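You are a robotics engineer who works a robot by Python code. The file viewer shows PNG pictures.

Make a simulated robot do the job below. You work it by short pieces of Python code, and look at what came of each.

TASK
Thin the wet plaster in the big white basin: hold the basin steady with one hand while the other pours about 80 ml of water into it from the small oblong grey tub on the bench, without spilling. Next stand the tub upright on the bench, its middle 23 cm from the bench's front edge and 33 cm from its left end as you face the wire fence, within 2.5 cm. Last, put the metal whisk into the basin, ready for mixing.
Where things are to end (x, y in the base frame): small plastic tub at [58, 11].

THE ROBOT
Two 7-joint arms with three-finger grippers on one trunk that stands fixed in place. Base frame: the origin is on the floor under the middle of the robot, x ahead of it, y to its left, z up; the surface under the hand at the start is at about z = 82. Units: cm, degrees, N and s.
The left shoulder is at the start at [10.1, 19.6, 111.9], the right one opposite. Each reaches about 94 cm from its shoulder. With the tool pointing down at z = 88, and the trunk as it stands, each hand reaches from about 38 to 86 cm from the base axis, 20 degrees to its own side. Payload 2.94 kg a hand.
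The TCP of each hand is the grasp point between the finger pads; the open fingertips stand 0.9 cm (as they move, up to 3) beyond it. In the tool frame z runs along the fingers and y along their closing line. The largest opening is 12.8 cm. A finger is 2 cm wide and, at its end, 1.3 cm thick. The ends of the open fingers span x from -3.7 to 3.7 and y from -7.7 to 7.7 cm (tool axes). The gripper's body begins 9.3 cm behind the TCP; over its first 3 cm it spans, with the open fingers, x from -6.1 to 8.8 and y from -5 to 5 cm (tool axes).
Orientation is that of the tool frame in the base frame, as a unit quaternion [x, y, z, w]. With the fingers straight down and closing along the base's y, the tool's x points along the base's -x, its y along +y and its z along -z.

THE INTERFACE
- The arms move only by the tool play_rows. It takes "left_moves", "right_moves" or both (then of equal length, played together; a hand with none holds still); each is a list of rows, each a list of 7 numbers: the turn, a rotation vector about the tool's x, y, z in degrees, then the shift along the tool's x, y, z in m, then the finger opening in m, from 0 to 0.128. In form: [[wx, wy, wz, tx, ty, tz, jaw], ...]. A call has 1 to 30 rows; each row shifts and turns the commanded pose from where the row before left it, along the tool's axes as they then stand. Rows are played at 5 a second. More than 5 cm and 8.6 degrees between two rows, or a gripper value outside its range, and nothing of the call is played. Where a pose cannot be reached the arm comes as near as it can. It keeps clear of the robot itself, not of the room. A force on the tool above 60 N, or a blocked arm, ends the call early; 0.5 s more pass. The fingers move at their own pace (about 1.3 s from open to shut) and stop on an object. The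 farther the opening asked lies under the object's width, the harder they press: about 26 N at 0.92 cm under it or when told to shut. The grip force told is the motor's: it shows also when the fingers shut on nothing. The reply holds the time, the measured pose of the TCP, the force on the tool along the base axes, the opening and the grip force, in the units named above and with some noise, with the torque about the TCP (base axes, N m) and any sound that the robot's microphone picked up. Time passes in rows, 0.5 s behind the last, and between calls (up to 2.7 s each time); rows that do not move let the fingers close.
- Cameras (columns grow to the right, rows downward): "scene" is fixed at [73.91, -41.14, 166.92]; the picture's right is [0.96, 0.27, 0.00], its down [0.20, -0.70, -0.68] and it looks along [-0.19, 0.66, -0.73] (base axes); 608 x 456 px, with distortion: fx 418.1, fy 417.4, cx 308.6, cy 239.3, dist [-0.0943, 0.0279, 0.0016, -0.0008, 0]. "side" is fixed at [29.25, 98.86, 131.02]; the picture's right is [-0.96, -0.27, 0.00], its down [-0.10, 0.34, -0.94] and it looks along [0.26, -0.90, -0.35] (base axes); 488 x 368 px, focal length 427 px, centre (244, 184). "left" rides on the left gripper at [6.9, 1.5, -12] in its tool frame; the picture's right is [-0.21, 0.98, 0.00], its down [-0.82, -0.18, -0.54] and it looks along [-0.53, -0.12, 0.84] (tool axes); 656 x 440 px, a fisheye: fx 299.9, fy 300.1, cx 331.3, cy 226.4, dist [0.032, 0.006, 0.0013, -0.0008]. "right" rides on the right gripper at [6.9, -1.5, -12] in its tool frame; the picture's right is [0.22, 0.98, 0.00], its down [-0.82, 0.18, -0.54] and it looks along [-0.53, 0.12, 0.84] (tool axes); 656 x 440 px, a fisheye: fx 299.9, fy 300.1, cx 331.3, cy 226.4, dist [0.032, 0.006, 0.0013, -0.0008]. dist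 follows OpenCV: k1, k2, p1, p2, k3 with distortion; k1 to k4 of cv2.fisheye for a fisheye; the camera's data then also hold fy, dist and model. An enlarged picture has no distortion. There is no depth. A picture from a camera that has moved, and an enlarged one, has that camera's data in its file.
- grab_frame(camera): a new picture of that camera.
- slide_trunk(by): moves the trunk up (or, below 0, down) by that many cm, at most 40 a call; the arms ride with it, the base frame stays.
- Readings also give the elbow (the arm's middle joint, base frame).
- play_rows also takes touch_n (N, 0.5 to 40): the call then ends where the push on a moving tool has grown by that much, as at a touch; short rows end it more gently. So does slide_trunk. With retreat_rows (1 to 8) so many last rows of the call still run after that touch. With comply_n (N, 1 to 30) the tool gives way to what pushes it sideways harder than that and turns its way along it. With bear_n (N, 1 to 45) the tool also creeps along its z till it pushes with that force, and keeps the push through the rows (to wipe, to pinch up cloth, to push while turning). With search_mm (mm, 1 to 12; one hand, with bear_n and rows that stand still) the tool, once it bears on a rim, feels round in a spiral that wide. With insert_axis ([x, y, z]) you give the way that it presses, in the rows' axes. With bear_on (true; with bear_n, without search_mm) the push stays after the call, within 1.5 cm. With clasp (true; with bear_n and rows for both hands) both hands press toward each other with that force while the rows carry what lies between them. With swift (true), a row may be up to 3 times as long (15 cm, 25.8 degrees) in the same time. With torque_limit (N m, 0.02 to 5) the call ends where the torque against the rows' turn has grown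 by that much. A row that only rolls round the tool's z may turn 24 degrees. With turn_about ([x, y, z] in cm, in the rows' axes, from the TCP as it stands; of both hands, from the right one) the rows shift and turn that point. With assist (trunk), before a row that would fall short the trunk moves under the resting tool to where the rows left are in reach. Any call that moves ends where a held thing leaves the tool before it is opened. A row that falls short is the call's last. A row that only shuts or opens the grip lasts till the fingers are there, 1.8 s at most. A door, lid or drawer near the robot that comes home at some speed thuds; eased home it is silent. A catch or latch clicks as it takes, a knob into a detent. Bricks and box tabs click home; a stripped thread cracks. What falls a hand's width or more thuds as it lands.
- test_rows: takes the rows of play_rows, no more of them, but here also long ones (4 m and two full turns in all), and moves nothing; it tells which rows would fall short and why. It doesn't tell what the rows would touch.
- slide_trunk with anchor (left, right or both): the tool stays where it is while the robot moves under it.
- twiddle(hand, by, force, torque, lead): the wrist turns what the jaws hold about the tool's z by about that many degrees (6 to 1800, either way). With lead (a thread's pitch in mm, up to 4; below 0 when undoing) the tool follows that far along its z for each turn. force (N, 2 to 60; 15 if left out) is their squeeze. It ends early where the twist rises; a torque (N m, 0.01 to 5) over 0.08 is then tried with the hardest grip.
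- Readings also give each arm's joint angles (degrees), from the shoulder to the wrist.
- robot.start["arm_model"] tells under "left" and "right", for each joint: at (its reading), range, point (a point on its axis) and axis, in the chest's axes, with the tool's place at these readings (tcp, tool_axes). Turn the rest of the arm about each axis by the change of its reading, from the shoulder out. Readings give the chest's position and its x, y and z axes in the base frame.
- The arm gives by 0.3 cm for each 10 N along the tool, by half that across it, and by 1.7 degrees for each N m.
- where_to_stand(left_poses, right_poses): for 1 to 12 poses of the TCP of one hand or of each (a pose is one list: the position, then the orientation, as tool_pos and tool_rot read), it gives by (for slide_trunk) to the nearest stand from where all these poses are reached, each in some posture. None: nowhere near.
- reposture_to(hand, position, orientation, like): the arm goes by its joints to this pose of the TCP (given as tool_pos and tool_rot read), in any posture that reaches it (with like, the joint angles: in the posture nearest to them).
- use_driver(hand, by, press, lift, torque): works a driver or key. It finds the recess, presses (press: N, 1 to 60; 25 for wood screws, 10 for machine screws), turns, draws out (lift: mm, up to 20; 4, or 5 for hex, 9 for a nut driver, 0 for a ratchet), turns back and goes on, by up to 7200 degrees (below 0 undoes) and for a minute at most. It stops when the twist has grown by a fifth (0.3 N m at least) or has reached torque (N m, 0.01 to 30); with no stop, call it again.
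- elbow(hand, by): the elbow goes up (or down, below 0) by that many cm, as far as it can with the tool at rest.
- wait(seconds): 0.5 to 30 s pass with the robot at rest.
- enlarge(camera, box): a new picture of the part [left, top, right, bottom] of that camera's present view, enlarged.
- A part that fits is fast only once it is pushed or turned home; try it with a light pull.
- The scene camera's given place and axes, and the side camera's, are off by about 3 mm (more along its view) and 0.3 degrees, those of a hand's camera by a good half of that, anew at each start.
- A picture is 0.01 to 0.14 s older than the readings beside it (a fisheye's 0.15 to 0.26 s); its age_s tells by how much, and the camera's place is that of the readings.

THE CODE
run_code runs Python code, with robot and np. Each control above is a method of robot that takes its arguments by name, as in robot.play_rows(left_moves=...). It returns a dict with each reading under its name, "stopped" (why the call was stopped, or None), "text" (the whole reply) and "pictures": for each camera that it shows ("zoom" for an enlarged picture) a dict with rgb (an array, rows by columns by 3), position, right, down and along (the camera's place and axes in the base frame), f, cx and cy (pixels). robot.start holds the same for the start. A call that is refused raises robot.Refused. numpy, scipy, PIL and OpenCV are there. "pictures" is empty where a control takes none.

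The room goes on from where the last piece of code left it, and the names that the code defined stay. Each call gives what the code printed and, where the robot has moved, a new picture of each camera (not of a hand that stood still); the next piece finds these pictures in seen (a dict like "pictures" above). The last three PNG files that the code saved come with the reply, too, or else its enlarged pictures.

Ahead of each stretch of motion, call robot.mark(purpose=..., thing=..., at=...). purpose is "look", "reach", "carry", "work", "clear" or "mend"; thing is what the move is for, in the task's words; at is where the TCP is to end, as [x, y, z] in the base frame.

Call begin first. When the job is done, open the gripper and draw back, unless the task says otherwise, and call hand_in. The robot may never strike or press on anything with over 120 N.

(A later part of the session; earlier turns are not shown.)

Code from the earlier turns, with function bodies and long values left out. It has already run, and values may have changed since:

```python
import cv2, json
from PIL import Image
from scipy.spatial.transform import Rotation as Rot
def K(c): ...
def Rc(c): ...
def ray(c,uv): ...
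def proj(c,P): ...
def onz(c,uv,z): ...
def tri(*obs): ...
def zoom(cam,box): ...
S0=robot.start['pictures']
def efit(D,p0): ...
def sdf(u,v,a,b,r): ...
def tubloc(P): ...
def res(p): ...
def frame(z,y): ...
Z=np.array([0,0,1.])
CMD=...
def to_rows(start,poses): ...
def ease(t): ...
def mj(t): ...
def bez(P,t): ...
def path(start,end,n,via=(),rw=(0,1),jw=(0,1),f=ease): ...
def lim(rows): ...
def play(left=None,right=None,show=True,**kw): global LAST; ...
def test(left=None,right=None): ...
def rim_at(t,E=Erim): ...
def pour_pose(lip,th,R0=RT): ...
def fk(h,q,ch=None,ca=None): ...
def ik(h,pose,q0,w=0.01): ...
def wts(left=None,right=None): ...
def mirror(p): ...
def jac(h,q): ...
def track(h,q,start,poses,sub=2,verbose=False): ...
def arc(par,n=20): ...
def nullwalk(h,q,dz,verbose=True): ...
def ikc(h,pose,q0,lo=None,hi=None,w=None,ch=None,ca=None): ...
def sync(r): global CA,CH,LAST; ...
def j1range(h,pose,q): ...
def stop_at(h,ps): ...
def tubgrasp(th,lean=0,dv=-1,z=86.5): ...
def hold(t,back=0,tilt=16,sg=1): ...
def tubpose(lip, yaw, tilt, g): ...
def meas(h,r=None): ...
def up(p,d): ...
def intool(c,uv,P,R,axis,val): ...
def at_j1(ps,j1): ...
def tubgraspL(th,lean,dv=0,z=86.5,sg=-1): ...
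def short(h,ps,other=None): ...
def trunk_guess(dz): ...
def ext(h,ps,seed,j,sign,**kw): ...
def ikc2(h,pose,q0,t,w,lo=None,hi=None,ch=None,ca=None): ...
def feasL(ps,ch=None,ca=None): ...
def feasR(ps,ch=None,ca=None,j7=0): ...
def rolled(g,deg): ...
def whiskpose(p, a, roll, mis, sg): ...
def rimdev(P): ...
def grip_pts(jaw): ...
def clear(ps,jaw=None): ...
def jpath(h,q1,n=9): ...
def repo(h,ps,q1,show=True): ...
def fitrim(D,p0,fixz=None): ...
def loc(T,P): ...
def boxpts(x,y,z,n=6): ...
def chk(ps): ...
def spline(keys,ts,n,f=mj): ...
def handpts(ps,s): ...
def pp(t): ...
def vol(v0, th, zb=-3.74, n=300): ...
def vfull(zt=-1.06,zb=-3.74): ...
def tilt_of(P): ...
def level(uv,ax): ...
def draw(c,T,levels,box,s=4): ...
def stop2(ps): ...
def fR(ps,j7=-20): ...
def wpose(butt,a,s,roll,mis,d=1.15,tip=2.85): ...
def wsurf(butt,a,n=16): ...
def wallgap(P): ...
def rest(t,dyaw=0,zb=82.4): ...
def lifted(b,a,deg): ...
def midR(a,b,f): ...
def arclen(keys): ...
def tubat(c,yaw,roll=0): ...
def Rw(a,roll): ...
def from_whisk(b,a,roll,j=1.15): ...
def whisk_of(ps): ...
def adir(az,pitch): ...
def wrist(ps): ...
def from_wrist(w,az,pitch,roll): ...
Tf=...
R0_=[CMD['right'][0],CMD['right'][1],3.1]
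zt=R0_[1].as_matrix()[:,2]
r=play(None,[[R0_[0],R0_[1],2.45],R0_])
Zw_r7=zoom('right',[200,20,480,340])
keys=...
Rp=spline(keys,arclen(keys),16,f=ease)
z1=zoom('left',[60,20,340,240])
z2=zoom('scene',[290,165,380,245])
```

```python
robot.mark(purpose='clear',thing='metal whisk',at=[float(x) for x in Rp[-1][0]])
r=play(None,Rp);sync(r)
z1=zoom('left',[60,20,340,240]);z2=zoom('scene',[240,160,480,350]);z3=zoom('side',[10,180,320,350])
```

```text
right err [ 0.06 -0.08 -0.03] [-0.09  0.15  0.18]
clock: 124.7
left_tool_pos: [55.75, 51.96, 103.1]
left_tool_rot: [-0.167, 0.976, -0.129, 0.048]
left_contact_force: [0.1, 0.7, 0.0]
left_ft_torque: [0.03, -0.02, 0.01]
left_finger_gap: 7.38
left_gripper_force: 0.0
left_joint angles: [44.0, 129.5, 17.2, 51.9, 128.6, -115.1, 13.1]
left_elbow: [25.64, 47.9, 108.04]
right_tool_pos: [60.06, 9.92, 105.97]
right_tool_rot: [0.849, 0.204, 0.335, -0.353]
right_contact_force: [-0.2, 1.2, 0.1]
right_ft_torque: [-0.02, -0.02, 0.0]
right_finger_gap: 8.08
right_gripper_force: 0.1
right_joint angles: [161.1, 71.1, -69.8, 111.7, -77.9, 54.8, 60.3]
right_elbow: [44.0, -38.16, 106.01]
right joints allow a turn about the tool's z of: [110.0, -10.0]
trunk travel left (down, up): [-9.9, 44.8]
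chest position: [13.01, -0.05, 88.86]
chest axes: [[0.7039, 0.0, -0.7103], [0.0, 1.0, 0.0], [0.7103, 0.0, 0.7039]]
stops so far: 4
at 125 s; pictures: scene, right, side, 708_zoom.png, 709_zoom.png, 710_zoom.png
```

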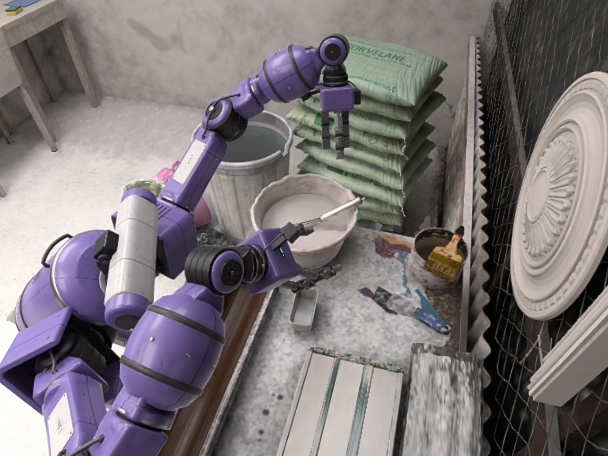

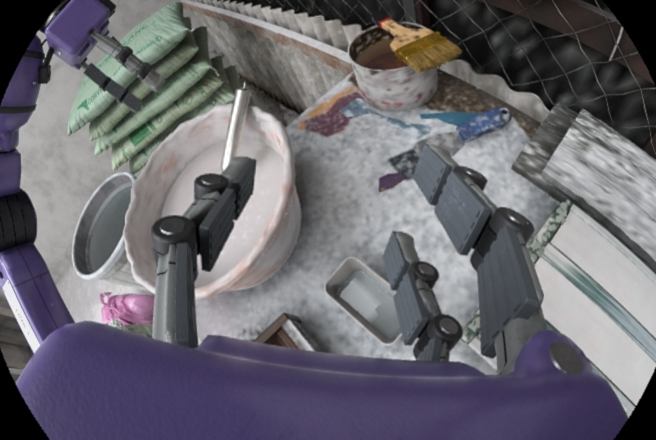

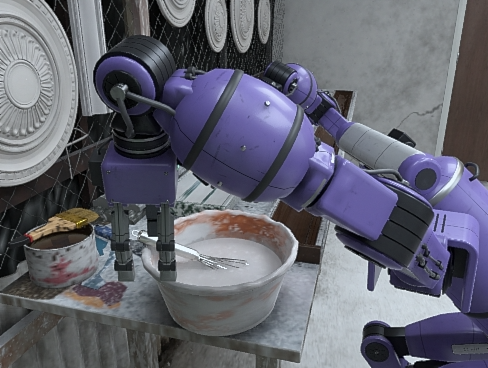

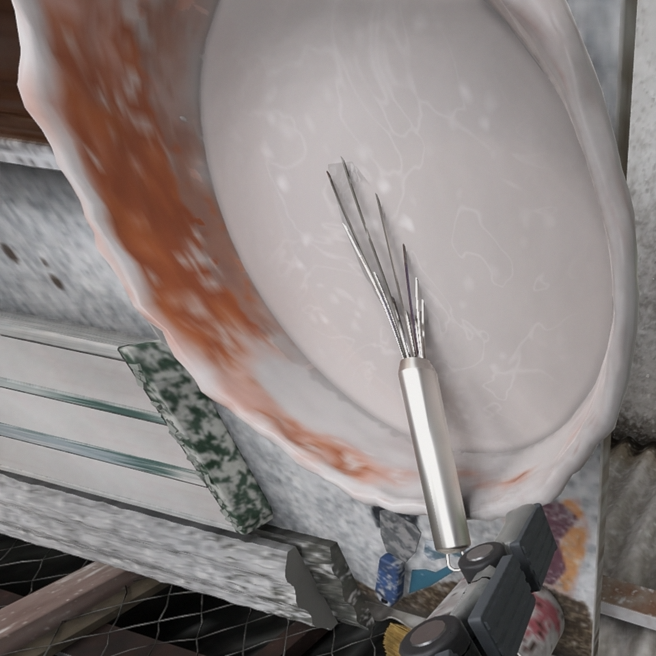

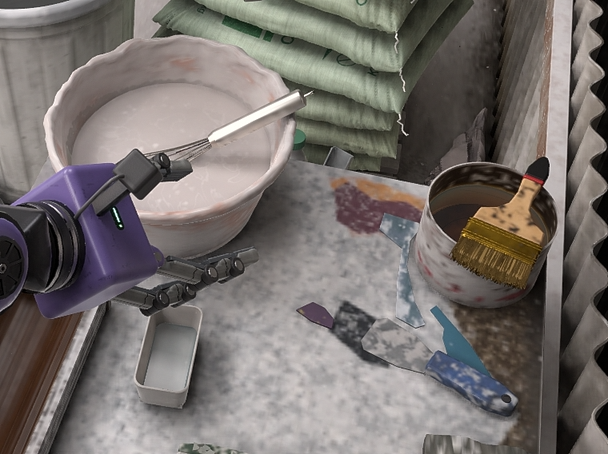

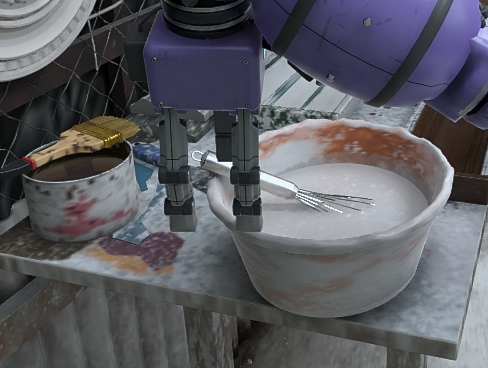

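```python
a=S0['scene']['rgb'][160:420,230:490];b=seen['scene']['rgb'][160:420,230:490]
d=np.clip(np.abs(a.astype(int)-b)*4,0,255).astype(np.uint8)
Image.fromarray(cv2.resize(np.hstack([a,b,d]),None,fx=2,fy=2,interpolation=cv2.INTER_CUBIC)).save('diff.png')
print('tub from front edge',Tf[0]-35.25,'from left end',43.67-Tf[1])
```

```text
tub from front edge 22.798500306754086 from left end 32.40931830372245
at 125 s; pictures: diff.png
```

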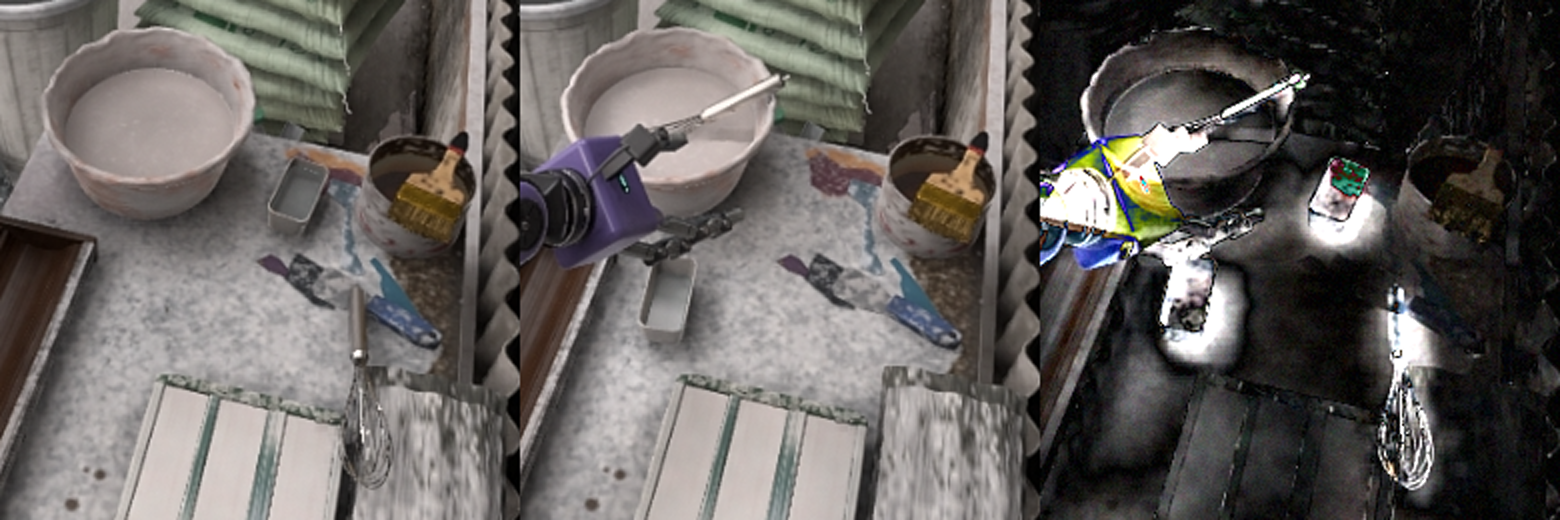

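Request:
hand_in()

```text
Handed in.
```

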